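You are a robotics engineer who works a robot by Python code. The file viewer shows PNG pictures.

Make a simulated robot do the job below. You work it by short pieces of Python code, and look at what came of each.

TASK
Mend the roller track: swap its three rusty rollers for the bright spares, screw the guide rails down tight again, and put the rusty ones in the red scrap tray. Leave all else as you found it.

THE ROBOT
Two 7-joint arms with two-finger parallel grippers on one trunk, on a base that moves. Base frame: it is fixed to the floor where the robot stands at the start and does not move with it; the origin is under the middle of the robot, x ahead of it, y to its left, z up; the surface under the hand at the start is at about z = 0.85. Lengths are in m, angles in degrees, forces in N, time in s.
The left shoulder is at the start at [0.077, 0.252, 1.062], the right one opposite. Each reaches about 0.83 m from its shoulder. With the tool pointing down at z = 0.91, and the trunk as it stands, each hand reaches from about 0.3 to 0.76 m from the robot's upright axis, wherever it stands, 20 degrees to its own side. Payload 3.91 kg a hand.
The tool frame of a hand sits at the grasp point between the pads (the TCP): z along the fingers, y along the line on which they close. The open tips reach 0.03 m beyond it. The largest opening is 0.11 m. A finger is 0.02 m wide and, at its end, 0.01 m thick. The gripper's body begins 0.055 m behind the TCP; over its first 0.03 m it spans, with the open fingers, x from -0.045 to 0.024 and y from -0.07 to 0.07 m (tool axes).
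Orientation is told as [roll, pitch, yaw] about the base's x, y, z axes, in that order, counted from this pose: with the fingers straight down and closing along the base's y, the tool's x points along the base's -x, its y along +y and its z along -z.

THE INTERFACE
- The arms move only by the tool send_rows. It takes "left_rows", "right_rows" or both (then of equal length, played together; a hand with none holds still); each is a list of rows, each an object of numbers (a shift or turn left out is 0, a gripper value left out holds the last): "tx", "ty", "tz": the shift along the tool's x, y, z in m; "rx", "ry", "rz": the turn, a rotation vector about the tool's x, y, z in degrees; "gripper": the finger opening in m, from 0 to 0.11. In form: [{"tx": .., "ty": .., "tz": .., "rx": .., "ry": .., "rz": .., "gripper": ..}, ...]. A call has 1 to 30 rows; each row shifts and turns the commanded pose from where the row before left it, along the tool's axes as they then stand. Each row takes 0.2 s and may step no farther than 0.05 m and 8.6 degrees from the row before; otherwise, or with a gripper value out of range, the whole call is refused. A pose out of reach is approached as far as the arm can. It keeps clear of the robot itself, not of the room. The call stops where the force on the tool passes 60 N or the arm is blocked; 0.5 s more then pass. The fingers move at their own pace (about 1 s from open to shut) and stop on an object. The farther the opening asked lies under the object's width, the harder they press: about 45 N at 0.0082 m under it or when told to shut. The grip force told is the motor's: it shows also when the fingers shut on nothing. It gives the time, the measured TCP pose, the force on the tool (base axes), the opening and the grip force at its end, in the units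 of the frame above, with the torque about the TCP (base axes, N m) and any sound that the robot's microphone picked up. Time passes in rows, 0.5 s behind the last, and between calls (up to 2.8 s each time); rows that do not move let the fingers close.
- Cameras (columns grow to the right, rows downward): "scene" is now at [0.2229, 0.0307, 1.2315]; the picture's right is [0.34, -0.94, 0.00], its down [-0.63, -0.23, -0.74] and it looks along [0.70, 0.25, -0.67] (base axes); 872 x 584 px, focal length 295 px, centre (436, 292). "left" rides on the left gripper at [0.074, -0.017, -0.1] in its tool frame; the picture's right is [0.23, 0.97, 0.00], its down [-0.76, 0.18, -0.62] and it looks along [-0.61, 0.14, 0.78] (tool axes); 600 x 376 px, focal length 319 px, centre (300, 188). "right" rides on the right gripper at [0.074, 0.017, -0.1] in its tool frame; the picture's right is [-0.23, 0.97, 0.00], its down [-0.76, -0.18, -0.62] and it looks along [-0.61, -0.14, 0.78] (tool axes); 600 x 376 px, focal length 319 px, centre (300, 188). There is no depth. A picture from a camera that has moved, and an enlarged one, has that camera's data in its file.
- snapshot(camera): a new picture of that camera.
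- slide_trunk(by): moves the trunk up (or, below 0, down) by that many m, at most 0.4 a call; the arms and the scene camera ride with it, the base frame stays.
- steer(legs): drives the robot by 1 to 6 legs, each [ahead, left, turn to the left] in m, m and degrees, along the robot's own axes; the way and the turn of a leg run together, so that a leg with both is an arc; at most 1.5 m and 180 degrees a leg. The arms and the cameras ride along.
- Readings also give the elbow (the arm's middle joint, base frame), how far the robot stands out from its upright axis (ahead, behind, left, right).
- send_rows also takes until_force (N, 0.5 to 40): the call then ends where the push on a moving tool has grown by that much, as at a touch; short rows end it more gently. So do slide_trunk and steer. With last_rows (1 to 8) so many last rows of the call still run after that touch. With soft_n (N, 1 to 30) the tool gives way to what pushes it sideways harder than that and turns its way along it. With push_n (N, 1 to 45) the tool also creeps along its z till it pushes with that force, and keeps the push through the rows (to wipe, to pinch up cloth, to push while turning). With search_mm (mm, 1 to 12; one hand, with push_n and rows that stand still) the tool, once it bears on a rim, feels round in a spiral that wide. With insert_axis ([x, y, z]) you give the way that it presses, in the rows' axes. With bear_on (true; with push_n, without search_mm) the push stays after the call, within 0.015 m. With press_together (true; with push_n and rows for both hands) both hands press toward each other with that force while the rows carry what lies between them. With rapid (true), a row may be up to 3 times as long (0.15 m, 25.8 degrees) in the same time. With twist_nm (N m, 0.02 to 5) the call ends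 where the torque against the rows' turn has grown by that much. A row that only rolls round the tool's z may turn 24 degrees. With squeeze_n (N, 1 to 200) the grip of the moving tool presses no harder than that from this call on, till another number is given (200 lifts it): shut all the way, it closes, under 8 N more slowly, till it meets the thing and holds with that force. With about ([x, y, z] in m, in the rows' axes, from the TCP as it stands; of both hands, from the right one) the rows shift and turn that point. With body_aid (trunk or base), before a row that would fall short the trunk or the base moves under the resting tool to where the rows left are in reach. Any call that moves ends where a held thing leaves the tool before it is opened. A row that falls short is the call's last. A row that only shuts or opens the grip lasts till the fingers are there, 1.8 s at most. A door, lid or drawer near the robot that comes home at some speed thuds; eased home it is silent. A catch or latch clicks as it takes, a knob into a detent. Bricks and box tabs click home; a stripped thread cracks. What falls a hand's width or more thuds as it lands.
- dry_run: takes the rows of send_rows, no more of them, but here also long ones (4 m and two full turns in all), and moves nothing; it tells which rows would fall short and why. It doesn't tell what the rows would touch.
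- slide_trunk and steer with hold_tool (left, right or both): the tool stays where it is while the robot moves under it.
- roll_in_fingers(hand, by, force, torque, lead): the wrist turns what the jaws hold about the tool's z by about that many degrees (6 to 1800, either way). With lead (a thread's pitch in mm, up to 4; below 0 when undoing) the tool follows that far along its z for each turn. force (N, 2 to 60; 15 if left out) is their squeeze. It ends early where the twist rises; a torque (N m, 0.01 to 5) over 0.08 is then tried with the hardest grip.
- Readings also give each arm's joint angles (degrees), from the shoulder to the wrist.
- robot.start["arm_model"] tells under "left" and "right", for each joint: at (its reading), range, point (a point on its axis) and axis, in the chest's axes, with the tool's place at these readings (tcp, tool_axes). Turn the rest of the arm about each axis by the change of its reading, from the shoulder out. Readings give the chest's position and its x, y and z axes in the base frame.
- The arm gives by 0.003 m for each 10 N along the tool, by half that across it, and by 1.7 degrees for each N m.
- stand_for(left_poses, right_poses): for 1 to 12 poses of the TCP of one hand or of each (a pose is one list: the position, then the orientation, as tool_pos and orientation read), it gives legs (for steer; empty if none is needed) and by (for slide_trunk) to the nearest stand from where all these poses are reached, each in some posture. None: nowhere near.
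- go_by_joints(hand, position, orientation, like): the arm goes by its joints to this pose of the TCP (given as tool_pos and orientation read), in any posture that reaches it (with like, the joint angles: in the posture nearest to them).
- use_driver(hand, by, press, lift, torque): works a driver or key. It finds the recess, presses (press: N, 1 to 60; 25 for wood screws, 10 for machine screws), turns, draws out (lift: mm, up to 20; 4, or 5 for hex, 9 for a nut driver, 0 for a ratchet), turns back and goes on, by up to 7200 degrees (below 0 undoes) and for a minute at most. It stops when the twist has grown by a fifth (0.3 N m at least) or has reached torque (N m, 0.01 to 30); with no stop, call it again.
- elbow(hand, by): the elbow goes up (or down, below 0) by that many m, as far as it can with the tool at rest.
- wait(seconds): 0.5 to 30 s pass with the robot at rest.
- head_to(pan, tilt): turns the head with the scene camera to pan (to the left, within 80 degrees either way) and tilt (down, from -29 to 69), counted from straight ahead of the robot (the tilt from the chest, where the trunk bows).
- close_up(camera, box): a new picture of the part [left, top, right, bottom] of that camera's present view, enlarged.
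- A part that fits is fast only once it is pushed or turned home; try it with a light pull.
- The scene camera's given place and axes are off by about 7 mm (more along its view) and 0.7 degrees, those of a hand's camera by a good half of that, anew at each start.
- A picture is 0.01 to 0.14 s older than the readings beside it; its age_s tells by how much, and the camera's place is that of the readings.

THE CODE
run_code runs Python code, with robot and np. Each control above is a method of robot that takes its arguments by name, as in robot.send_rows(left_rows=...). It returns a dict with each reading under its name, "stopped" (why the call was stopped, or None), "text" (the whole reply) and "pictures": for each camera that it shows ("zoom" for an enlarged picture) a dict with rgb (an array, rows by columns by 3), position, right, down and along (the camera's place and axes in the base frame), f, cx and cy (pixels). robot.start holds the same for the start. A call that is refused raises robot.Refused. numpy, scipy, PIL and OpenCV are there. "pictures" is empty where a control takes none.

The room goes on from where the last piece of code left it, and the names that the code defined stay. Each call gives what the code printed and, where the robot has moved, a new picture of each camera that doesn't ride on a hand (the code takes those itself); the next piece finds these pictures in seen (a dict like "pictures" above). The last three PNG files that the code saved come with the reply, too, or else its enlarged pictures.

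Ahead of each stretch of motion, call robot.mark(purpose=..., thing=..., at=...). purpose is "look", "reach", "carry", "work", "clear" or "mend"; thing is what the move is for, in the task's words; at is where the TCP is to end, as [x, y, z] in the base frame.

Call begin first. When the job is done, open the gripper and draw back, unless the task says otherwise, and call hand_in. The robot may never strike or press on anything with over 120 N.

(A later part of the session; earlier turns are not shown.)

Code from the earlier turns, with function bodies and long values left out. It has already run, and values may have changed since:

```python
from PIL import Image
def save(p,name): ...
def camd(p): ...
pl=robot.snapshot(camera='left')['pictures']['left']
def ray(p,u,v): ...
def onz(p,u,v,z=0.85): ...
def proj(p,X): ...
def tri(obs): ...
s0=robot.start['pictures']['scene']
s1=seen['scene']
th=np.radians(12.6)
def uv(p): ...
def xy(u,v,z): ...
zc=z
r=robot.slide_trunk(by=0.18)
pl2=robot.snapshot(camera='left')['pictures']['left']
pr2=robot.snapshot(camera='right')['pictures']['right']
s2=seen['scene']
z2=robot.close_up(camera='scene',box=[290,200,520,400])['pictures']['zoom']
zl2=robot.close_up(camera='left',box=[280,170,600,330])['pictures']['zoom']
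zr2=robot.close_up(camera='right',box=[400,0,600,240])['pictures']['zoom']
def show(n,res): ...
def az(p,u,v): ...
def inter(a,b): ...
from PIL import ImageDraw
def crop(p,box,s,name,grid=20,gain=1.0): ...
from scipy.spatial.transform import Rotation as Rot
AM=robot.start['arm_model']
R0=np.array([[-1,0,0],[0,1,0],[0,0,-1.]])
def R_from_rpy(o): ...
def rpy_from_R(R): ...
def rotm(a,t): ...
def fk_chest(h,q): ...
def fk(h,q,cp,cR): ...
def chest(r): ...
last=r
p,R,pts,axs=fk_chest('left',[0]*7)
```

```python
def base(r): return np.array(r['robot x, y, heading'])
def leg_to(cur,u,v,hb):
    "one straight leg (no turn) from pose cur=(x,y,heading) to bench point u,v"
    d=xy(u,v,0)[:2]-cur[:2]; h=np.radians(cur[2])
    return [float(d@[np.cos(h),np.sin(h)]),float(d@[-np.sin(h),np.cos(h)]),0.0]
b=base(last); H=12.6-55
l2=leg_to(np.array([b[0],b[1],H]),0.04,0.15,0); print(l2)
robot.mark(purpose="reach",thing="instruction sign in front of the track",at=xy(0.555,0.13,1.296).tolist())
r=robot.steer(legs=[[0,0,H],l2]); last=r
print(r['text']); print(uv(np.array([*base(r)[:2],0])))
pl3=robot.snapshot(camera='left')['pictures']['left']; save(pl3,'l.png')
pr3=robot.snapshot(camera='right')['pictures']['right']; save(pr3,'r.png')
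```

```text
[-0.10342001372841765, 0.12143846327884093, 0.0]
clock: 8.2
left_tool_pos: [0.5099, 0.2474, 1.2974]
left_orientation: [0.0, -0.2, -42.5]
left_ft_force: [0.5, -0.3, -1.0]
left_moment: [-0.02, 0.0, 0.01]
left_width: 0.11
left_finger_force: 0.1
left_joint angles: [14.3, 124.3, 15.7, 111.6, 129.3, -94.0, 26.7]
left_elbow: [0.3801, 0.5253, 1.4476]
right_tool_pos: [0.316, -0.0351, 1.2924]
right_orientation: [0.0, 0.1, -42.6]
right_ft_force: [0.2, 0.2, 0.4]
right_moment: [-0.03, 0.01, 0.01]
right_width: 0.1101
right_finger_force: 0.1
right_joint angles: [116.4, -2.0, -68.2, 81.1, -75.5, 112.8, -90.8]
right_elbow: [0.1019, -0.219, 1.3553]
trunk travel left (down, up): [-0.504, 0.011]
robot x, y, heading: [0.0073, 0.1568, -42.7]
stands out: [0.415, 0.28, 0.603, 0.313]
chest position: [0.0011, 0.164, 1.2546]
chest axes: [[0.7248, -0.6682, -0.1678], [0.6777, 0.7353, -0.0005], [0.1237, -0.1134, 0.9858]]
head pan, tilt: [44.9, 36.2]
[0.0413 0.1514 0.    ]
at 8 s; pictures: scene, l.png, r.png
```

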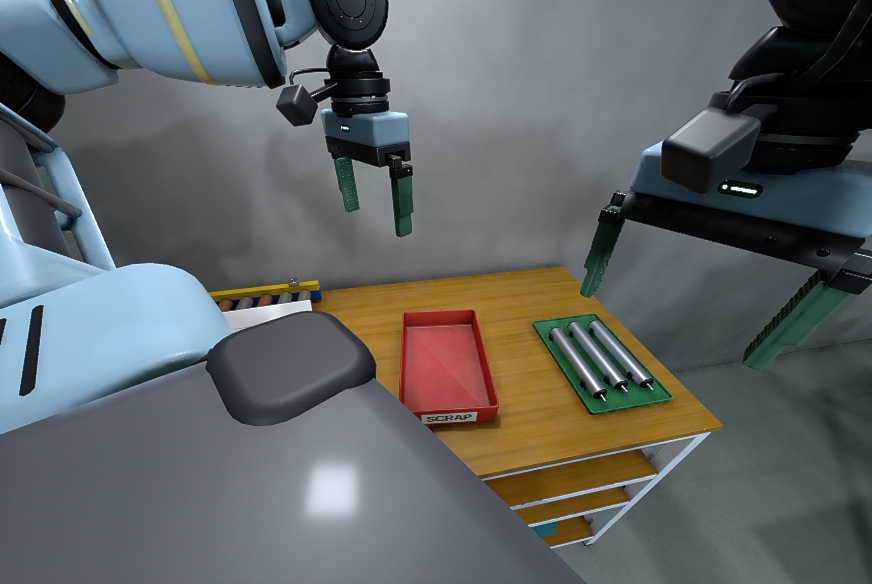

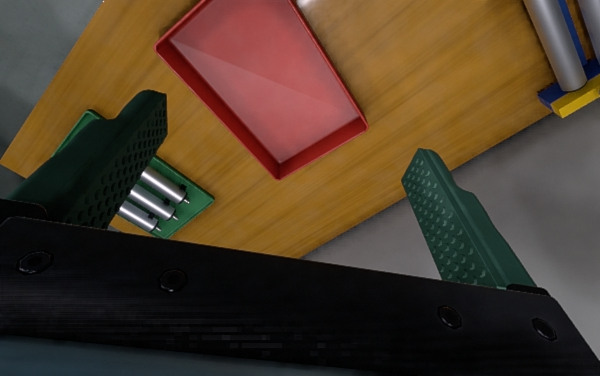

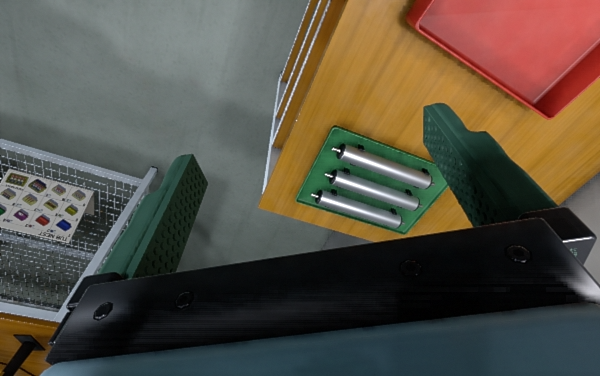

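```python
s3=seen['scene']
z3a=robot.close_up(camera='scene',box=[380,250,740,490])['pictures']['zoom']; save(z3a,'a.png')
z3b=robot.close_up(camera='scene',box=[200,255,350,355])['pictures']['zoom']; save(z3b,'b.png')
zl3=robot.close_up(camera='left',box=[400,0,600,125])['pictures']['zoom']; save(zl3,'c.png')
print(camd(s3),camd(pl3))
```

```text
{'position': [0.1184, 0.1456, 1.4447], 'right': [0.0396, -0.9992, 0.0007], 'down': [-0.5898, -0.0239, -0.8072], 'along': [0.8066, 0.0316, -0.5903], 'f': 294.7, 'cx': 436.0, 'cy': 292.0, 'age_s': 0.106, 'rgb': (584, 872, 3)} {'position': [0.4445, 0.2858, 1.3984], 'right': [0.4916, 0.8709, 0.0003], 'down': [0.6792, -0.3837, 0.6257], 'along': [0.5449, -0.3074, -0.7801], 'f': 319.1, 'cx': 300.0, 'cy': 188.0, 'age_s': 0.09, 'rgb': (376, 600, 3)}
at 8 s; pictures: a.png, b.png, c.png
```

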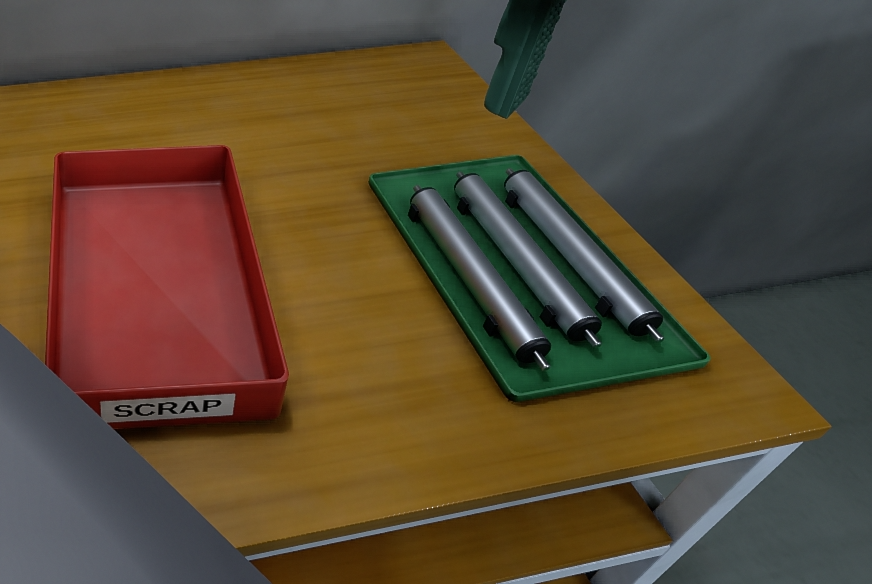

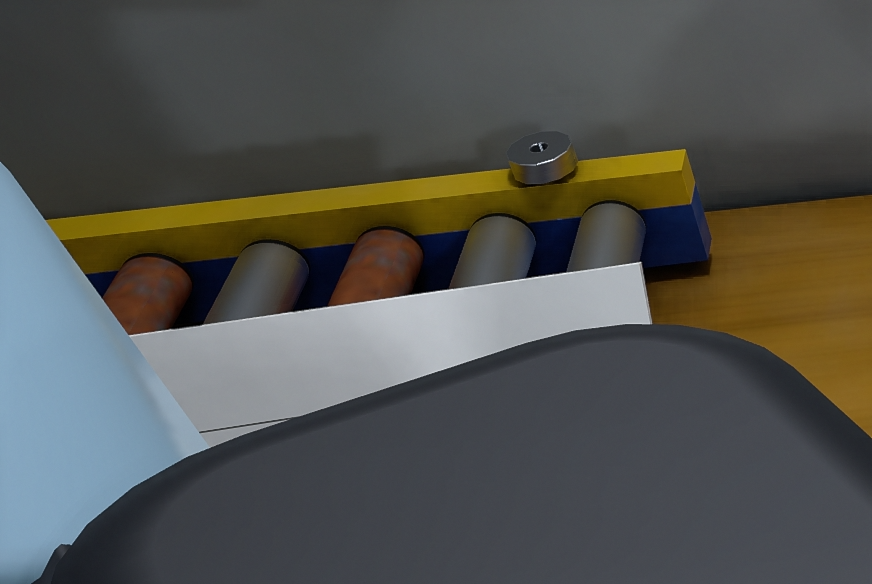

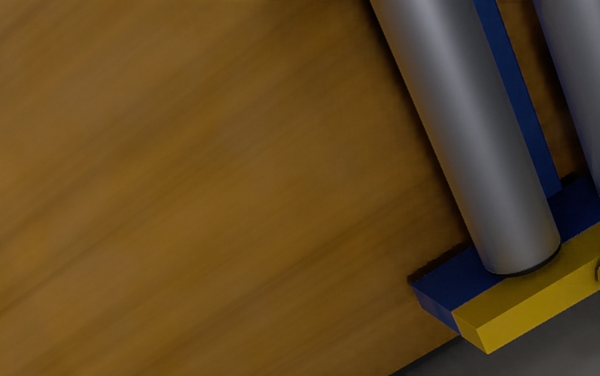

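```python
from scipy.optimize import least_squares
CAL={c:np.zeros(6) for c in('scene','left','right')}
def corr(p,cam,c=None):
    c=CAL[cam] if c is None else c
    R=np.array([p['right'],p['down'],p['along']]).T
    U,_,Vt=np.linalg.svd(R);R=U@Vt
    R2=R@Rot.from_rotvec(np.radians(c[3:])).as_matrix()
    q=dict(p);q['position']=np.array(p['position'])+R@c[:3];q['right'],q['down'],q['along']=R2.T
    return q
F0={'scene':294.7,'left':319.1,'right':319.1}
OBS={}
def ob(name,*l):
    OBS.setdefault(name,[]).extend(l)
S,L,Rr='scene','left','right'
ob('railFRb',(S,z2,702,171),(S,zc,588,198),(S,z3b,686,150),(L,zl3,488,354))
ob('railFRf',(S,zc,574,212),(S,z3b,683,169),(L,zl3,476,330))
ob('nutFR',(S,z2,648,149),(S,zc,477,153),(S,z3b,539,147))
ob('signTR',(S,zc,363,16),(S,z3b,640,263),(L,pl2,240,223),(S,s0,252,139),(S,z2,635,186))
ob('signTL',(S,z2,205,72),(L,pl2,596,210))
ob('signFR',(S,z2,537,568),(L,pl2,248,35),(S,s1,391,362),(S,s0,274,361),(L,pl,229,74))
ob('signFL',(L,pl2,523,21),(S,s1,233,290),(S,s0,9,346))
ob('signBR',(S,z2,634,409),(Rr,zr2,464,133),(S,s1,445,299),(S,s0,320,279))
ob('benchFR',(S,z3a,831,426),(Rr,pr2,62,130),(Rr,pr3,259,206),(L,pl3,0,163))
ob('benchBR',(S,z3a,445,41),(S,s0,668,214),(S,s2,838,372))
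ob('trayBL',(S,z3a,55,153),(S,s2,555,319),(S,s0,417,224),(L,pl3,368,127),(Rr,zr2,349,303))
ob('trayBR',(S,z3a,230,146),(S,s2,637,352),(S,s0,512,233),(S,s1,664,309),(L,pl3,279,180),(Rr,zr2,197,338),(Rr,pr3,550,119))
ob('axle1',(S,z3a,546,367),(S,s0,686,399),(Rr,pr3,333,149),(Rr,pr2,177,129))
ob('axle2',(S,z3a,596,345),(S,s0,733,395),(Rr,pr3,325,174),(Rr,pr2,154,147))
ob('axle3',(S,z3a,659,339),(S,s0,788,405),(Rr,pr3,312,195),(Rr,pr2,129,156))
def BA(names,cams=('scene','left','right'),verbose=True,sig=0.7):
    X0=[tri([(corr(p,c),u,v) for c,p,u,v in OBS[n]])[0] for n in names]
    x0=np.concatenate([CAL[c] for c in cams]+X0);nc=len(cams)
    def res(x,full=False):
        cal=dict(CAL);cal.update({c:x[6*i:6*i+6] for i,c in enumerate(cams)});out=[];cache={}
        for j,n in enumerate(names):
            X=x[6*nc+3*j:6*nc+3*j+3]
            for c,p,u,v in OBS[n]:
                if id(p) not in cache: cache[id(p)]=corr(p,c,cal[c])
                k=F0[c]/p['f']
                out.append((proj(cache[id(p)],X)-[u,v])*k/(sig*(0.5+0.5*k)))
        if full: return out
        for c in cams:
            s=(0.005,0.5) if c=='scene' else (0.003,0.3)
            out.append(cal[c][:3]/s[0]);out.append(cal[c][3:]/s[1])
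        return np.concatenate(out)
    sol=least_squares(res,x0,loss='soft_l1',f_scale=1.5,x_scale=np.concatenate([[.003]*3+[.3]*3]*nc+[[.003]*3]*len(names)))
    x=sol.x
    for i,c in enumerate(cams): CAL[c]=x[6*i:6*i+6].copy()
    P={n:x[6*nc+3*j:6*nc+3*j+3] for j,n in enumerate(names)}
    if verbose:
        print({c:CAL[c] for c in cams});e=res(x,True);k=0
        for n in names:
            m=len(OBS[n]);print(n,uv(P[n]),np.round([np.linalg.norm(a) for a in e[k:k+m]],1));k+=m
    return P
P=BA(list(OBS))
```

```text
{'scene': array([-0.0011,  0.0061,  0.0062, -0.1914,  0.0076,  0.4315]), 'left': array([ 0.003 ,  0.0015,  0.003 , -0.0887,  0.1479,  0.1993]), 'right': array([-0.0019,  0.0015, -0.0093,  0.0584,  0.0432, -0.0602])}
railFRb [0.9627 0.3416 0.9242] [1.1 0.1 0.9 0.1]
railFRf [0.9455 0.3415 0.9219] [0.6 1.  0.2]
nutFR [0.9483 0.4074 0.943 ] [0.2 0.2 0.4]
signTR [0.5952 0.2622 1.117 ] [0.5 0.8 1.9 0.  1.7]
signTL [0.5756 0.6894 1.1153] [0.5 0.3]
signFR [0.4443 0.2534 0.8564] [0.5 0.3 1.4 1.3 1.6]
signFL [0.421  0.6755 0.8574] [0.6 0.6 0.1]
signBR [0.6376 0.2651 0.854 ] [0.5 1.3 1.2 0.6]
benchFR [ 0.3626 -0.5242  0.848 ] [0.9 1.5 1.5 1. ]
benchBR [ 0.9965 -0.5259  0.8546] [1.1 0.5 1.9]
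trayBL [0.7735 0.0949 0.91  ] [1.1 1.3 1.  1.5 1.4]
trayBR [ 0.7517 -0.1006  0.908 ] [2.  1.8 4.  0.7 2.6 0.3 1.2]
axle1 [ 0.4513 -0.312   0.8627] [0.3 0.5 0.5 0.4]
axle2 [ 0.4609 -0.3701  0.8679] [2.3 0.4 0.3 2. ]
axle3 [ 0.4575 -0.434   0.8642] [1.6 0.6 1.2 0.7]
at 8 s; pictures: none, as the robot has not moved
```

```python
from scipy.spatial.transform import Slerp
from scipy.interpolate import CubicSpline, PchipInterpolator
RB=rotm([0,0,1],th)
def Rz(d): return rotm([0,0,1],np.radians(d))
def Rx(d): return rotm([1,0,0],np.radians(d))
def Ry(d): return rotm([0,1,0],np.radians(d))
def Rdown(yaw): return RB@Rz(yaw)@R0          # yaw in bench frame
def pose(h='left',r=None):
    r=r or last; return np.array(r[h+'_tool_pos']),R_from_rpy(r[h+'_orientation'])
def dense(wps,smooth=True,N=400):
    "wps: list of (p,R). returns dense samples"
    P_=np.array([w[0] for w in wps]);Rs=Rot.from_matrix([w[1] for w in wps])
    d=[max(np.linalg.norm(P_[i+1]-P_[i])/0.05,np.degrees((Rs[i+1]*Rs[i].inv()).magnitude())/8.6,1e-4) for i in range(len(wps)-1)]
    t=np.r_[0,np.cumsum(d)];tt=np.linspace(0,t[-1],N)
    if smooth and len(wps)>2: pp=PchipInterpolator(t,P_)(tt)
    else: pp=np.array([np.interp(tt,t,P_[:,k]) for k in range(3)]).T
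    return pp,Slerp(t,Rs)(tt)
def plan(wps,vmax=0.042,wmax=7.5,smooth=True,ease=(1.5,2.0),n=None):
    pp,RR=dense(wps,smooth)
    ds=np.maximum(np.linalg.norm(np.diff(pp,axis=0),axis=1)/vmax,np.degrees((RR[1:]*RR[:-1].inv()).magnitude())/wmax)+1e-9
    s=np.r_[0,np.cumsum(ds)]
    k=max(1,int(np.ceil(s[-1])))
    while True:
        i=np.arange(k)+0.5
        w=np.minimum(1,np.minimum((i+0.25)/(ease[0]+.25),(k-i+0.25)/(ease[1]+.25)))
        if (w.sum()/w.max()>=s[-1] and n is None) or (n is not None and k>=n and w.sum()/w.max()>=s[-1]): break
        k+=1
    si=np.cumsum(w)/w.sum()*s[-1]; si[-1]=s[-1]
    sl=Slerp(s,RR)
    return [(np.array([np.interp(x,s,pp[:,j]) for j in range(3)]),sl(min(x,s[-1])).as_matrix()) for x in si]
def to_rows(start,poses,grip=None):
    p,R=start;rows=[]
    for i,(p2,R2) in enumerate(poses):
        t=R.T@(p2-p);w=np.degrees(Rot.from_matrix(R.T@R2).as_rotvec())
        row=dict(tx=float(t[0]),ty=float(t[1]),tz=float(t[2]),rx=float(w[0]),ry=float(w[1]),rz=float(w[2]))
        if grip is not None and i==0: row['gripper']=float(grip)
        rows.append(row);p,R=p2,R2
    return rows
def brief(r,h='left'):
    p,R=pose(h,r)
    print(f"t={r['clock']} stop={r['stopped']} {h} uvz={uv(p)} rpyB={np.round(rpy_from_R(RB.T@R),1)} F={np.round(RB.T@np.array(r[h+'_ft_force']),1)} M={np.round(RB.T@np.array(r[h+'_moment']),2)} w={r[h+'_width']} g={r[h+'_finger_force']} q={r[h+'_joint angles']} el={np.round(uv(np.array(r[h+'_elbow'])),3)}")
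    known=('clock','left_','right_','trunk travel','robot x','stands out','chest','head pan')
    ex=[l for l in r['text'].split('\n') if not l.startswith(known)]
    if ex: print('   ',ex)
def ik(h,p,R,q0,cp,cR,it=60,qref=None):
    q=np.array(q0,float);rg=np.array(AM[h]['range'])
    for _ in range(it):
        pc,Rc,pts,axs=fk(h,q,cp,cR)
        e=np.r_[p-pc,0.2*Rot.from_matrix(R@Rc.T).as_rotvec()]
        if np.linalg.norm(e)<2e-4: break
        J=np.array([np.r_[np.cross(a,pc-o),0.2*a] for o,a in zip(pts,axs)]).T
        m=np.minimum(q-rg[:,0],rg[:,1]-q);W=np.diag(np.clip(m/15,0.05,1))
        dq=W@J.T@np.linalg.solve(J@W@J.T+1e-4*np.eye(6),e)
        dq=np.degrees(dq);dq*=min(1,10/np.abs(dq).max())
        q=np.clip(q+dq,rg[:,0],rg[:,1])
    return q,np.linalg.norm(e),pts
def simulate(h,poses,q0=None,r=None,every=3):
    r=r or last;q=q0 if q0 is not None else r[h+'_joint angles'];cp,cR=chest(r)
    for i,(p,R) in enumerate(poses):
        q,e,pts=ik(h,p,R,q,cp,cR)
        if every and (i%every==0 or i==len(poses)-1): print(i,np.round(uv(p),3),np.round(q),'err %.3f'%e,'elbow',np.round(uv(pts[3]),2),'wrist',np.round(uv(pts[5]),2))
    return q
SY=2.9
signTop=xy(0.5854,0.476,1.116)
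def Rsign(yaw,opt=90): return RB@Rz(yaw)@Ry(30)@Rz(opt)@R0
Rg=Rsign(SY); print(RB.T@Rg)
pre=signTop-Rg[:,2]*0.075
p0,Rn=pose()
way=plan([(p0,Rn),(xy(0.60,0.32,1.28),RB@Ry(12)@Rz(20)@R0),(pre,Rg)])
q=simulate('left',way)
g=signTop+Rg[:,2]*0.005
wp=[(g,Rg),(g+[0,0,0.06],Rg),(xy(0.68,0.38,1.24),Rsign(-15)),(xy(0.70,0.15,1.25),Rsign(-90)),(xy(0.76,-0.04,1.24),Rsign(-165)),(xy(0.826,-0.08,1.21),Rsign(-180)),(xy(0.826,-0.08,1.116),Rsign(-180))]
q=simulate('left',plan(wp),q)
```

```text
[[ 0.0506 -0.8649 -0.4994]
 [-0.9987 -0.0438 -0.0253]
 [ 0.      0.5    -0.866 ]]
0 [0.554 0.139 1.297] [ 16. 124.  14. 112. 129. -95.  29.] err 0.000 elbow [0.48 0.44 1.44] wrist [0.56 0.14 1.49]
3 [0.57  0.196 1.295] [  29.  121.    0.  111.  129. -101.   43.] err 0.000 elbow [0.47 0.47 1.42] wrist [0.58 0.19 1.48]
6 [0.584 0.252 1.29 ] [  41.  123.  -15.  109.  129. -103.   55.] err 0.000 elbow [0.45 0.5  1.42] wrist [0.61 0.25 1.48]
9 [0.596 0.304 1.283] [  47.  128.  -29.  105.  131. -103.   65.] err 0.000 elbow [0.42 0.52 1.42] wrist [0.63 0.3  1.47]
12 [0.607 0.354 1.27 ] [  47.  133.  -38.  101.  132. -103.   75.] err 0.000 elbow [0.4  0.52 1.43] wrist [0.66 0.35 1.45]
15 [0.615 0.402 1.244] [  44.  135.  -48.   96.  133. -103.   85.] err 0.000 elbow [0.4  0.52 1.44] wrist [0.68 0.39 1.42]
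18 [0.62  0.447 1.209] [  41.  134.  -59.   90.  135. -101.   95.] err 0.000 elbow [0.41 0.52 1.44] wrist [0.71 0.45 1.38]
21 [0.623 0.478 1.181] [ 40. 132. -66.  86. 137. -99. 102.] err 0.000 elbow [0.42 0.51 1.43] wrist [0.72 0.48 1.35]
0 [0.583 0.476 1.129] [ 44. 134. -74.  98. 135. -89. 105.] err 0.000 elbow [0.4  0.53 1.43] wrist [0.68 0.48 1.29]
3 [0.63  0.437 1.218] [  35.  132.  -55.   87.  136. -104.  101.] err 0.000 elbow [0.43 0.5  1.45] wrist [0.72 0.43 1.38]
6 [0.687 0.356 1.242] [  15.  126.  -28.   76.  133. -111.   94.] err 0.000 elbow [0.49 0.44 1.43] wrist [0.77 0.32 1.41]
9 [0.695 0.286 1.247] [   1.  127.  -11.   78.  128. -111.   84.] err 0.000 elbow [0.51 0.39 1.44] wrist [0.76 0.22 1.41]
12 [0.695 0.218 1.249] [  -9.  131.    2.   80.  123. -108.   72.] err 0.000 elbow [0.52 0.35 1.45] wrist [0.73 0.13 1.41]
15 [0.699 0.155 1.25 ] [ -17.  136.   12.   81.  119. -104.   59.] err 0.000 elbow [0.52 0.31 1.45] wrist [0.7  0.06 1.41]
18 [0.708 0.096 1.249] [-23. 140.  20.  79. 113. -99.  44.] err 0.000 elbow [0.52 0.27 1.45] wrist [0.68 0.01 1.41]
21 [0.719 0.039 1.247] [-28. 142.  26.  78. 107. -93.  28.] err 0.000 elbow [0.52 0.24 1.45] wrist [ 0.66 -0.03  1.41]
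24 [ 0.742 -0.014  1.243] [-33. 144.  32.  73. 103. -84.   9.] err 0.000 elbow [0.52 0.22 1.44] wrist [ 0.66 -0.06  1.41]
27 [ 0.807 -0.07   1.226] [-47. 146.  41.  52. 101. -75. -20.] err 0.000 elbow [0.54 0.17 1.39] wrist [ 0.71 -0.08  1.39]
30 [ 0.826 -0.08   1.13 ] [-56. 145.  38.  52. 101. -63. -22.] err 0.000 elbow [0.55 0.16 1.35] wrist [ 0.73 -0.08  1.29]
31 [ 0.826 -0.08   1.116] [-57. 145.  38.  52. 101. -61. -21.] err 0.000 elbow [0.55 0.16 1.34] wrist [ 0.73 -0.08  1.28]
at 8 s; pictures: none, as the robot has not moved
```

```python
for zz in (0.3,0.6,0.9): print(zz,uv(onz(corr(pr3,'right'),155,168,zz)),uv(onz(corr(pr3,'right'),0,140,zz)))
b=base(last)
def rob(x,y,z,b=None):
    b=base(last) if b is None else b
    return np.array([b[0],b[1],0])+Rz(b[2])@np.array([x,y,z])
pR,RR_=pose('right')
rest=(rob(0.33,-0.25,1.22),Rz(b[2]-20)@R0)
wr=plan([(pR,RR_),rest],n=len(way))
simulate('right',wr)
print(len(way),len(wr))
r=robot.dry_run(left_rows=to_rows(pose(),way),right_rows=to_rows(pose('right'),wr)); print(r['text'])
```

```text
0.3 [-0.0107 -0.9682  0.3   ] [-0.5915 -1.0558  0.3   ]
0.6 [ 0.0659 -0.7122  0.6   ] [-0.3565 -0.7759  0.6   ]
0.9 [ 0.1424 -0.4563  0.9   ] [-0.1216 -0.496   0.9   ]
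0 [ 0.295 -0.107  1.291] [116.  -1. -68.  83. -75. 113. -90.] err 0.000 elbow [ 0.05 -0.24  1.36] wrist [ 0.3  -0.11  1.48]
3 [ 0.254 -0.13   1.28 ] [114.   7. -67.  93. -74. 113. -85.] err 0.000 elbow [ 0.01 -0.27  1.34] wrist [ 0.25 -0.13  1.47]
6 [ 0.214 -0.153  1.27 ] [112.  15. -67. 101. -72. 113. -82.] err 0.000 elbow [-0.03 -0.3   1.33] wrist [ 0.21 -0.15  1.46]
9 [ 0.174 -0.176  1.259] [110.  23. -66. 108. -71. 113. -80.] err 0.000 elbow [-0.07 -0.31  1.32] wrist [ 0.17 -0.18  1.45]
12 [ 0.133 -0.199  1.249] [108.  32. -65. 114. -70. 113. -80.] err 0.000 elbow [-0.12 -0.33  1.31] wrist [ 0.13 -0.2   1.44]
15 [ 0.093 -0.223  1.238] [107.  40. -64. 118. -70. 113. -81.] err 0.000 elbow [-0.16 -0.33  1.3 ] wrist [ 0.09 -0.22  1.43]
18 [ 0.052 -0.246  1.227] [105.  49. -63. 122. -70. 113. -84.] err 0.000 elbow [-0.21 -0.33  1.29] wrist [ 0.05 -0.25  1.42]
21 [ 0.024 -0.262  1.22 ] [103.  55. -63. 123. -70. 113. -87.] err 0.000 elbow [-0.25 -0.32  1.28] wrist [ 0.02 -0.26  1.41]
22 22
every row is in reach
at 8 s; pictures: scene
```

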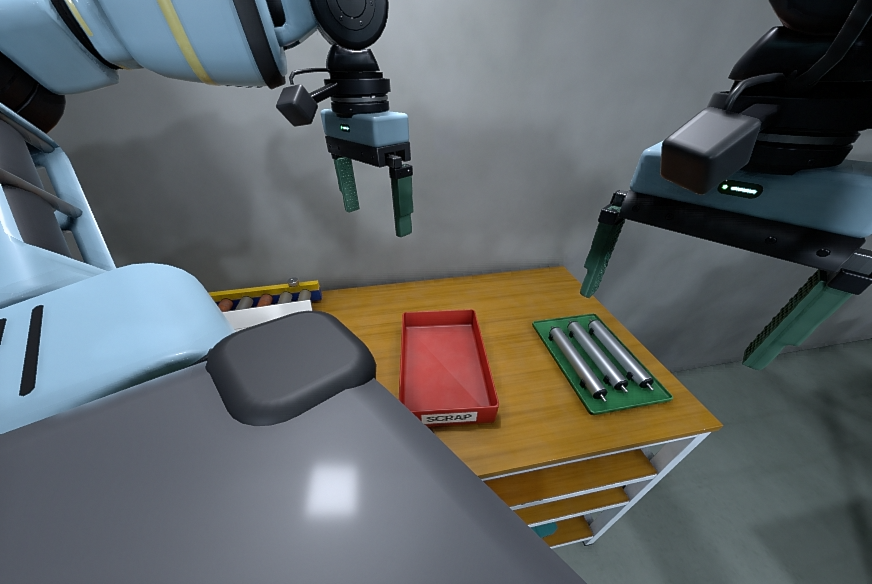

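```python
def go(wps,grip=None,h='left',start=None,show=True,plan_kw=None,**kw):
    global last
    st=start or pose(h)
    poses=plan([st]+list(wps),**(plan_kw or {}))
    rows=to_rows(st,poses,grip)
    for i in range(0,len(rows),30):
        last=robot.send_rows(**{h+'_rows':rows[i:i+30]},**kw)
        if last['stopped']: break
    if show: brief(last,h)
    return last
def snap(name=None,cam='left',box=None):
    p=(robot.snapshot(camera=cam)['pictures'][cam] if box is None else robot.close_up(camera=cam,box=box)['pictures']['zoom'])
    if name: save(p,name)
    return p
robot.mark(purpose="reach",thing="instruction sign in front of the track",at=pre.tolist())
last=robot.send_rows(left_rows=to_rows(pose(),way,0.07),right_rows=to_rows(pose('right'),wr))
brief(last);brief(last,'right');print(uv(pre),rpy_from_R(RB.T@Rg),last['chest position'])
pl4=snap('l.png')
```

```text
t=13.0 stop=None left uvz=[0.6226 0.4782 1.1801] rpyB=[30.1  0.1 92.9] F=[-1.1 -0.5  0.9] M=[ 0.    0.   -0.03] w=0.0701 g=0.2 q=[37.6, 132.9, -66.3, 85.5, 138.5, -98.3, 100.8] el=[0.425 0.502 1.441]
    ["left joints allow a turn about the tool's z of: [280.0, -90.0]", "right joints allow a turn about the tool's z of: [270.0, -80.0]"]
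t=13.0 stop=None right uvz=[ 0.0245 -0.2628  1.221 ] rpyB=[  0.2   0.1 -75.1] F=[-0.3 -0.2 -0.2] M=[ 0.03 -0.01 -0.03] w=0.1101 g=0.1 q=[120.4, 58.0, -82.2, 123.3, -66.6, 104.1, -91.1] el=[-0.273 -0.308  1.323]
    ["left joints allow a turn about the tool's z of: [280.0, -90.0]", "right joints allow a turn about the tool's z of: [270.0, -80.0]"]
[0.6229 0.4779 1.181 ] [30.   0.  92.9] [0.0025, 0.162, 1.2535]
at 13 s; pictures: scene, l.png
```

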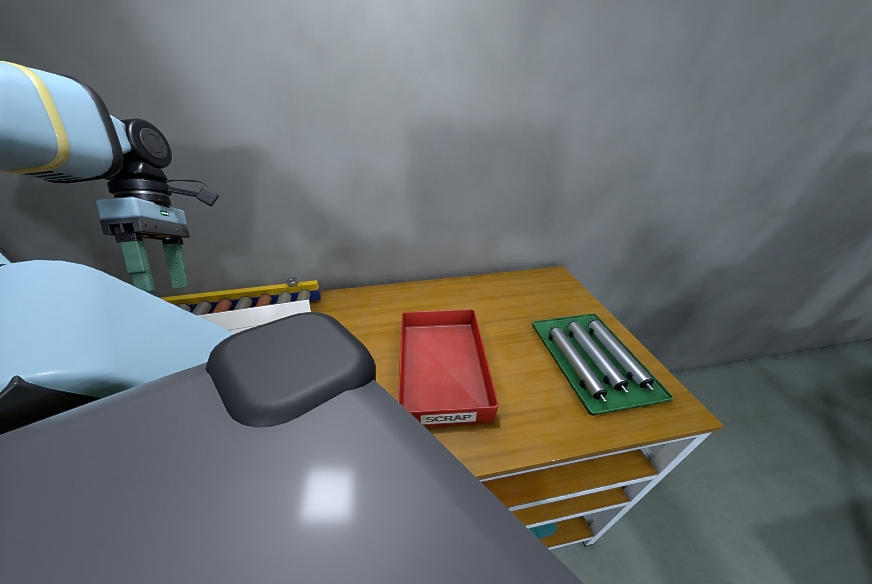

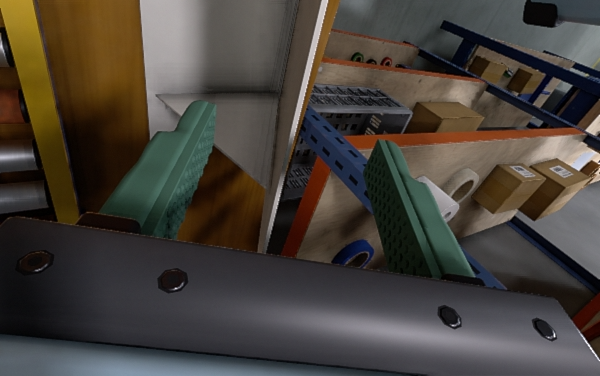

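```python
def overlay(p,cam,lines,name,s=2,pts=()):
    c=corr(p,cam);im=Image.fromarray(p['rgb']);im=im.resize((im.width*s,im.height*s),Image.BICUBIC);d=ImageDraw.Draw(im)
    for A,B in lines:
        X=[A+(B-A)*t for t in np.linspace(0,1,30)];X=[x for x in X if (x-c['position'])@c['along']>0.02]
        if len(X)>1: d.line([tuple((proj(c,x)+0.5)*s) for x in X],fill=(255,0,255),width=1)
    for X in pts:
        a=(proj(c,X)+0.5)*s;d.ellipse([a[0]-3,a[1]-3,a[0]+3,a[1]+3],outline=(0,255,255))
    im.save(name)
def onplane(p,u,v,X0,n):
    o,d=ray(p,u,v);return o+d*((X0-o)@n)/(d@n)
overlay(pl4,'left',[(P['signTR'],P['signTL']),(P['signFR'],P['signFL'])],'a.png')
c=corr(pl4,'left')
print('brace top',uv(onplane(c,265,188,signTop,RB@Rz(SY)@np.array([0,1,0]))),'brace foot',uv(onz(c,155,95,0.854)),uv(onz(c,278,95,0.854)))
print('base back edge',uv(onz(c,141,10,0.854)),uv(onz(c,149,135,0.854)))
```

```text
brace top [0.6345 0.4785 1.1865] brace foot [0.6028 0.6031 0.854 ] [0.4249 0.5964 0.854 ]
base back edge [0.6171 0.5071 0.854 ] [0.6101 0.6613 0.854 ]
at 13 s; pictures: a.png
```

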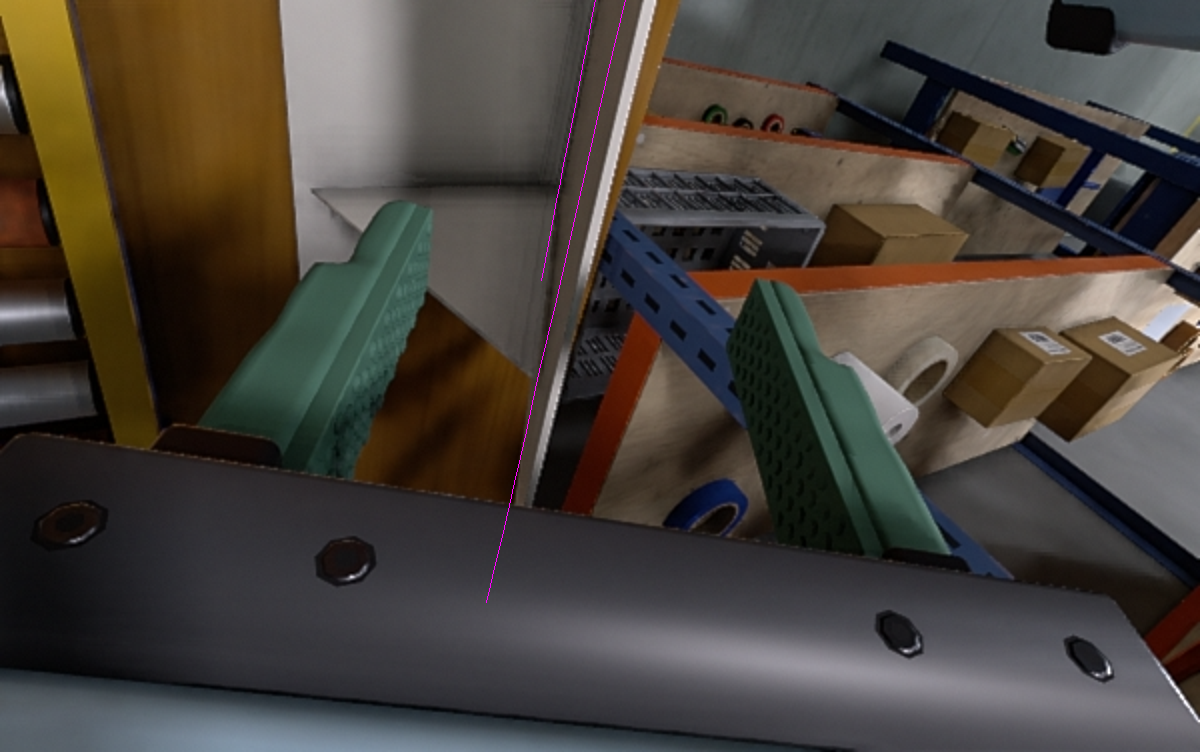

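```python
gS=signTop+Rg[:,2]*0.010+Rg[:,1]*0.003
robot.mark(purpose="reach",thing="instruction sign in front of the track",at=gS.tolist())
go([(gS,Rg)],grip=0.04,plan_kw=dict(vmax=0.03))
def grip(w,h='left',show=True,**kw):
    global last
    last=robot.send_rows(**{h+'_rows':[{'gripper':w}]},**kw)
    if show: brief(last,h)
grip(0.0)
pl5=snap('l.png')
```

```text
t=14.4 stop=None left uvz=[0.5774 0.4743 1.1096] rpyB=[30.1  0.1 92.8] F=[0.6 0.2 0.8] M=[-0.02 -0.01 -0.04] w=0.0399 g=0.1 q=[41.8, 133.9, -76.4, 99.1, 135.8, -85.0, 103.7] el=[0.41  0.518 1.432]
    ["left joints allow a turn about the tool's z of: [290.0, -90.0]"]
t=15.2 stop=None left uvz=[0.5774 0.4743 1.1098] rpyB=[30.1  0.  93. ] F=[-1.   0.3 -0.2] M=[0.11 0.05 0.06] w=0.0027 g=44.8 q=[41.7, 133.9, -76.3, 99.1, 135.8, -85.0, 103.9] el=[0.411 0.517 1.433]
    ["left joints allow a turn about the tool's z of: [290.0, -90.0]"]
at 15 s; pictures: scene, l.png
```

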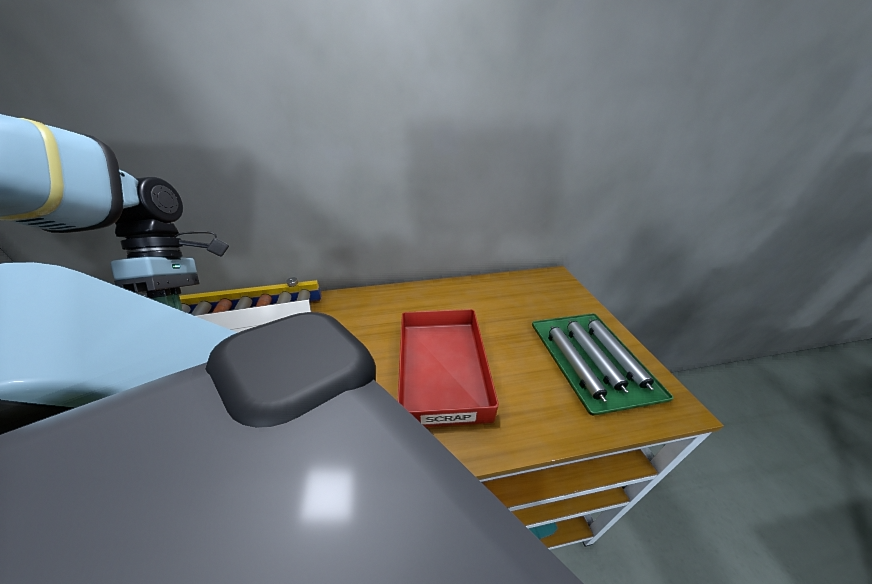

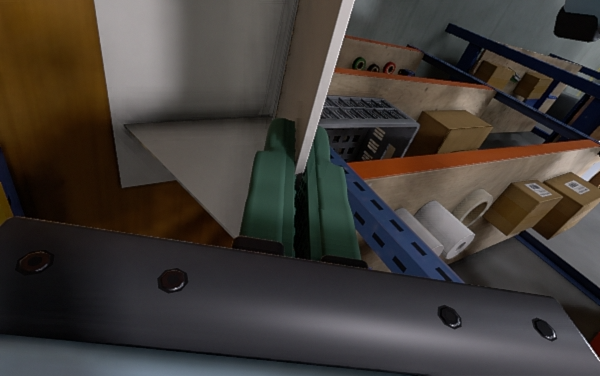

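```python
SIGN_GRASP=pose()
parkp=xy(0.83,-0.08,SIGN_GRASP[0][2])
robot.mark(purpose="carry",thing="instruction sign, set aside",at=parkp.tolist())
go([(SIGN_GRASP[0]+[0,0,0.02],SIGN_GRASP[1])],until_force=15,plan_kw=dict(vmax=0.01,ease=(0,0)))
pl6=snap('l.png')
```

```text
t=16.5 stop=None left uvz=[0.5787 0.4755 1.131 ] rpyB=[29.7 -0.2 92.8] F=[ 0.3 -0.4 -2.6] M=[ 0.04 -0.19  0.02] w=0.0027 g=44.5 q=[41.6, 135.8, -74.5, 98.8, 136.7, -87.3, 103.3] el=[0.403 0.519 1.438]
    ["left joints allow a turn about the tool's z of: [290.0, -90.0]"]
at 16 s; pictures: scene, l.png
```

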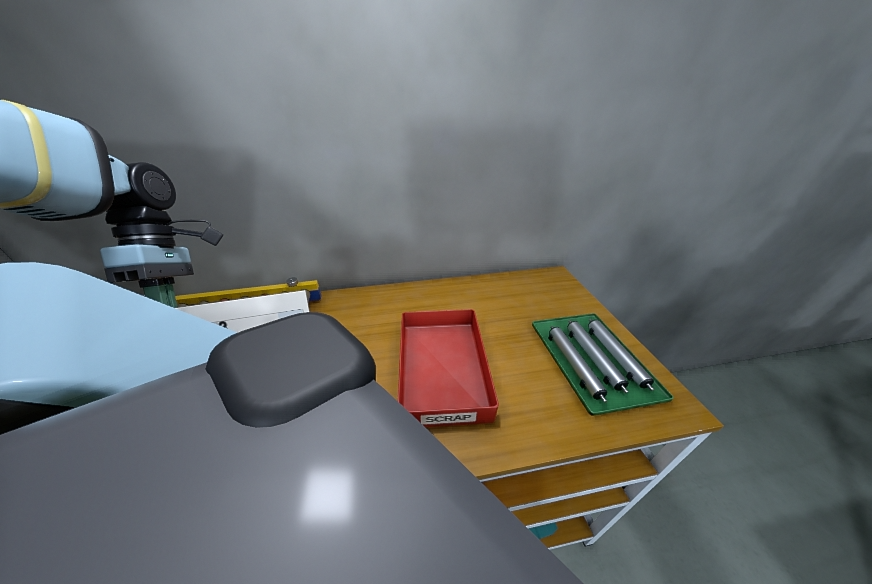

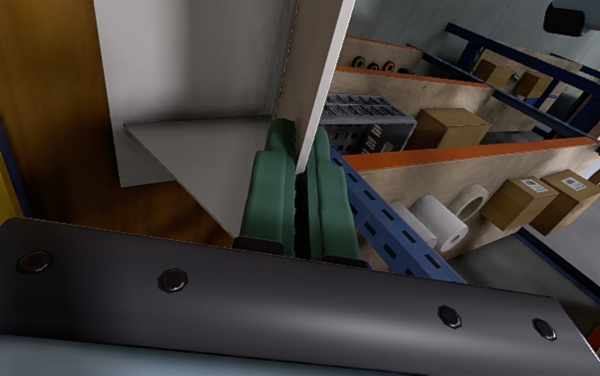

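```python
pg,Rgm=SIGN_GRASP
sp=[xy(0.442,0.253,0.851),xy(0.419,0.6755,0.851),xy(0.608,0.687,0.851),xy(0.632,0.264,0.851),P['signTR'],P['signTL']]
sp_t=[Rgm.T@(x-pg) for x in sp]
def Rs(yaw): return Rz(yaw-3.0)@Rgm
zS=pg[2]
wp=[(xy(0.60,0.45,zS+0.09),Rs(2)),(xy(0.68,0.36,zS+0.13),Rs(-15)),(xy(0.70,0.15,zS+0.13),Rs(-90)),(xy(0.75,-0.04,zS+0.13),Rs(-160)),(xy(0.81,-0.078,zS+0.115),Rs(-179)),(xy(0.832,-0.08,zS+0.075),Rs(-180))]
ps=plan([pose()]+wp,wmax=6.5,vmax=0.036)
for i,(p,R) in enumerate(ps):
    X=np.array([uv(p+R@x) for x in sp_t])
    if i%2==0 or i==len(ps)-1: print(i,'umin %.2f umax %.3f vmax %.2f zmin %.3f'%(X[:,0].min(),X[:,0].max(),X[:,1].max(),X[:,2].min()),'sh %.2f'%min(np.linalg.norm(x[:2]-[0.255,0.285]) for x in X[4:]))
print(len(ps))
r=robot.dry_run(left_rows=to_rows(pose(),ps[1::2]+[ps[-1]])); print(r['text'])
```

```text
0 umin 0.43 umax 0.636 vmax 0.69 zmin 0.886 sh 0.34
2 umin 0.46 umax 0.651 vmax 0.66 zmin 0.946 sh 0.36
4 umin 0.48 umax 0.723 vmax 0.63 zmin 0.972 sh 0.39
6 umin 0.48 umax 0.792 vmax 0.59 zmin 0.981 sh 0.39
8 umin 0.45 umax 0.838 vmax 0.56 zmin 0.981 sh 0.37
10 umin 0.44 umax 0.872 vmax 0.52 zmin 0.981 sh 0.34
12 umin 0.44 umax 0.896 vmax 0.47 zmin 0.981 sh 0.31
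14 umin 0.44 umax 0.908 vmax 0.41 zmin 0.981 sh 0.29
16 umin 0.47 umax 0.912 vmax 0.34 zmin 0.981 sh 0.28
18 umin 0.49 umax 0.927 vmax 0.30 zmin 0.981 sh 0.27
20 umin 0.49 umax 0.954 vmax 0.30 zmin 0.981 sh 0.28
22 umin 0.51 umax 0.969 vmax 0.29 zmin 0.981 sh 0.30
24 umin 0.54 umax 0.973 vmax 0.28 zmin 0.981 sh 0.33
26 umin 0.58 umax 0.969 vmax 0.25 zmin 0.981 sh 0.38
28 umin 0.64 umax 0.960 vmax 0.21 zmin 0.981 sh 0.44
30 umin 0.73 umax 0.962 vmax 0.16 zmin 0.973 sh 0.53
32 umin 0.78 umax 0.976 vmax 0.13 zmin 0.937 sh 0.59
33 umin 0.79 umax 0.980 vmax 0.13 zmin 0.926 sh 0.59
34
every row is in reach
at 16 s; pictures: scene
```

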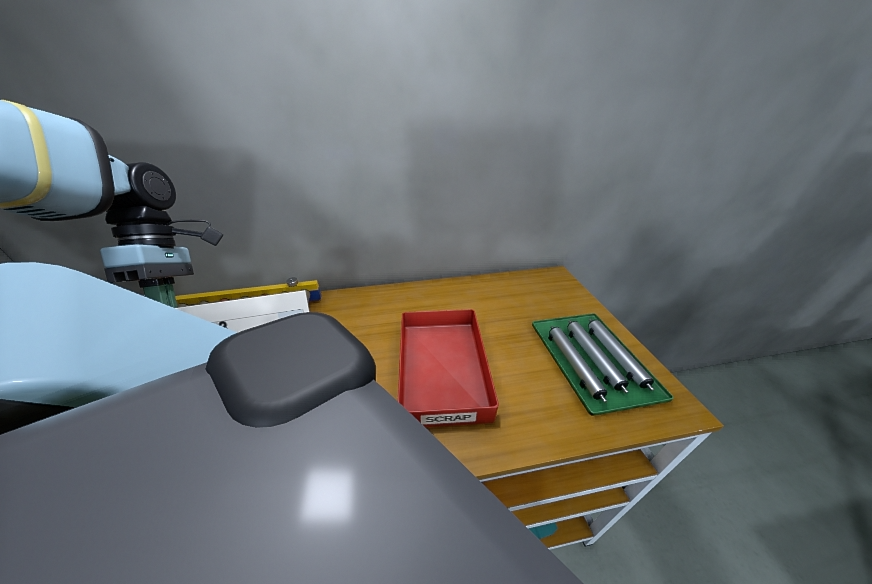

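```python
SIGN_WP=wp
go(wp,plan_kw=dict(wmax=7.6,vmax=0.042))
pl7=snap('l.png')
```

```text
t=22.9 stop=None left uvz=[ 0.832 -0.08   1.186] rpyB=[ 29.7  -0.1 -89.8] F=[ 0.3  0.3 -2.4] M=[-0.02  0.16 -0.02] w=0.0027 g=45.2 q=[-54.7, 144.6, 48.6, 45.9, 96.4, -71.6, -27.4] el=[0.548 0.164 1.354]
    ["left joints allow a turn about the tool's z of: [140.0, -200.0]"]
at 23 s; pictures: scene, l.png
```

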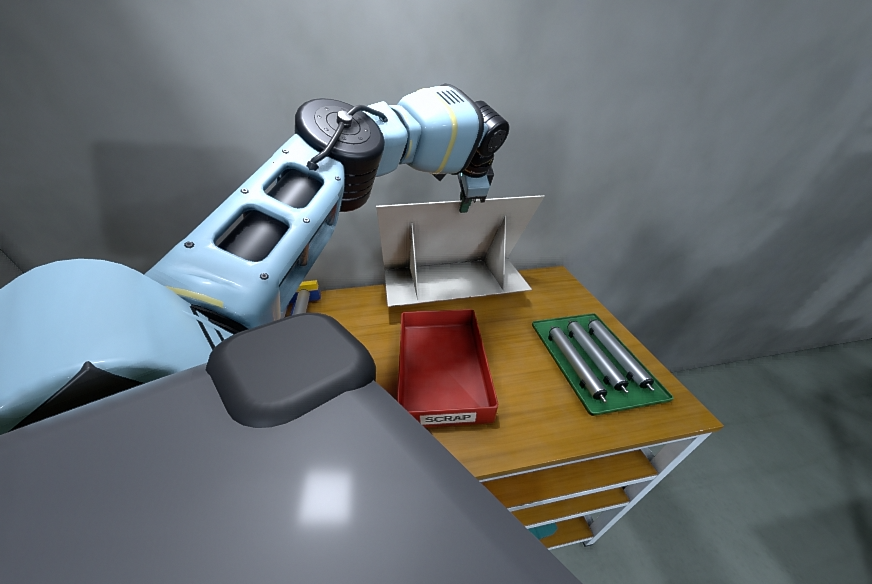

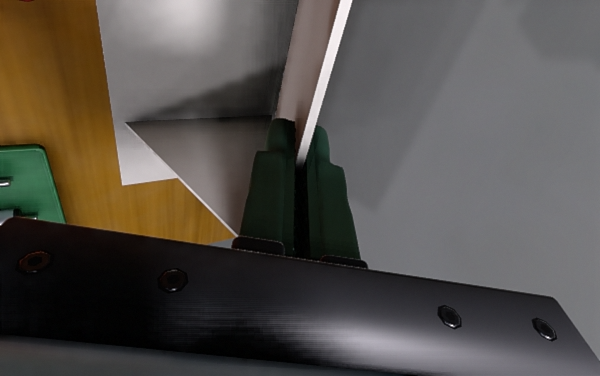

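```python
s4=seen['scene'];c=corr(s4,'scene')
a,b_=uv(onz(c,387,306,0.929)),uv(onz(c,531,290,0.929));t_=uv(onz(c,403,313,0.91));print(a,b_,t_)
if a[0]>t_[0]+0.006:
    p,R=pose()
    go([(np.r_[p[:2],zS+0.012],R)],plan_kw=dict(vmax=0.02))
    go([(np.r_[p[:2],zS-0.004],R)],until_force=3,plan_kw=dict(vmax=0.004,ease=(0,0)))
```

```text
[0.7873 0.1326 0.929 ] [ 0.7812 -0.2823  0.929 ] [0.7723 0.0919 0.91  ]
t=24.3 stop=None left uvz=[ 0.8321 -0.0798  1.1187] rpyB=[ 29.9  -0.2 -90.1] F=[ 1.  -0.3 -2.6] M=[-0.04  0.18  0.04] w=0.0027 g=44.4 q=[-59.0, 142.8, 47.0, 50.7, 94.2, -65.0, -22.1] el=[0.56  0.169 1.328]
    ["left joints allow a turn about the tool's z of: [150.0, -190.0]"]
t=25.6 stop=stopped in row 4 (left hand): the force on the tool changed by as much as was asked; the commanded pose now lies on the row's line, as far along as the tool got left uvz=[ 0.8326 -0.082   1.1143] rpyB=[ 30.   -0.3 -89.9] F=[ 0.3 -0.7 -2.2] M=[-0.02  0.13  0.  ] w=0.0027 g=45.4 q=[-59.6, 142.9, 46.9, 50.5, 94.1, -64.4, -21.5] el=[0.557 0.168 1.324]
    ["left joints allow a turn about the tool's z of: [150.0, -190.0]", "stopped in row 4 (left hand): the force on the tool changed by as much as was asked; the commanded pose now lies on the row's line, as far along as the tool got"]
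at 26 s; pictures: scene
```

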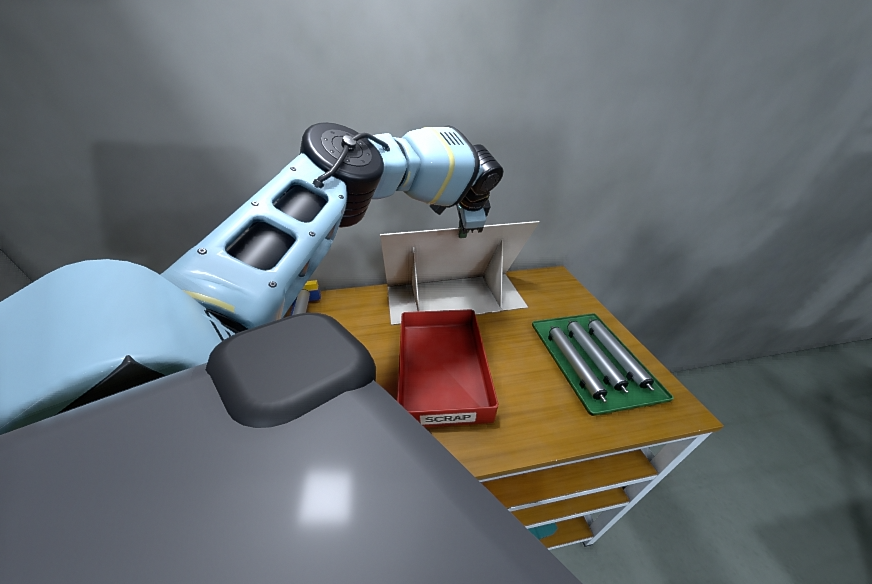

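```python
p,R=pose()
go([(np.r_[p[:2],zS+0.0005],R)],plan_kw=dict(vmax=0.004,ease=(0,0)))
```

```text
t=26.2 stop=None left uvz=[ 0.8325 -0.0821  1.1142] rpyB=[ 30.1  -0.2 -90. ] F=[ 0.7 -1.6  6.8] M=[-0.14  0.14  0.  ] w=0.0027 g=44.8 q=[-59.9, 143.1, 47.0, 50.1, 94.1, -64.3, -21.7] el=[0.557 0.17  1.324]
    ["left joints allow a turn about the tool's z of: [150.0, -190.0]"]
at 26 s; pictures: scene
```

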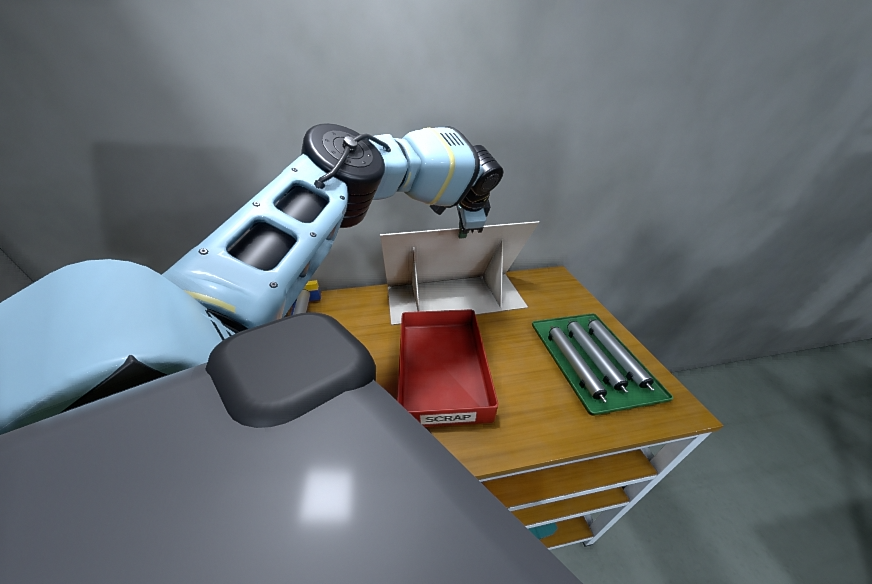

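```python
SIGN_PARK=pose()
p,R=SIGN_PARK
robot.mark(purpose="clear",thing="instruction sign",at=(p-R[:,2]*0.07).tolist())
grip(0.045,show=False)
def Rt(yaw,tilt=0): return RB@Rz(yaw)@Ry(-tilt)@R0
look1=xy(0.70,0.56,1.10)
wp=[(p-R[:,2]*0.07,R),(xy(0.73,0.10,1.20),RB@Ry(-18)@Rz(-60)@R0),(xy(0.70,0.40,1.15),RB@Ry(-8)@Rz(-15)@R0),(look1,Rt(0,0))]
simulate('left',plan([pose()]+wp),every=4)
robot.mark(purpose="reach",thing="roller track",at=look1.tolist())
go(wp)
pt1=snap('l.png')
```

```text
0 [ 0.825 -0.084  1.13 ] [-58. 143.  47.  52.  94. -66. -21.] err 0.000 elbow [0.56 0.17 1.33] wrist [ 0.73 -0.08  1.29]
4 [0.753 0.001 1.195] [-36. 128.  43.  82.  93. -79.   3.] err 0.000 elbow [0.56 0.28 1.39] wrist [ 0.68 -0.    1.37]
8 [0.719 0.161 1.197] [-11.  98.  37. 102.  85. -99.  19.] err 0.000 elbow [0.55 0.43 1.3 ] wrist [0.67 0.16 1.38]
12 [0.704 0.32  1.168] [ -41.   72.   82.  108.   77. -115.   23.] err 0.000 elbow [0.49 0.52 1.2 ] wrist [0.67 0.32 1.35]
16 [0.699 0.479 1.128] [ -51.   58.   93.   95.   74. -115.   16.] err 0.000 elbow [0.42 0.56 1.18] wrist [0.69 0.48 1.32]
19 [0.7  0.56 1.1 ] [ -51.   56.   94.   82.   68. -115.    7.] err 0.000 elbow [0.41 0.57 1.17] wrist [0.7  0.56 1.29]
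t=32.7 stop=None left uvz=[0.6984 0.5611 1.1   ] rpyB=[0.5 0.2 0.2] F=[-0.3 -0.   0.3] M=[-0.01 -0.03 -0.03] w=0.0453 g=0.1 q=[-53.7, 55.5, 95.2, 81.8, 70.4, -113.4, 8.0] el=[0.41  0.571 1.177]
    ["left joints allow a turn about the tool's z of: [180.0, -160.0]"]
at 33 s; pictures: scene, l.png
```

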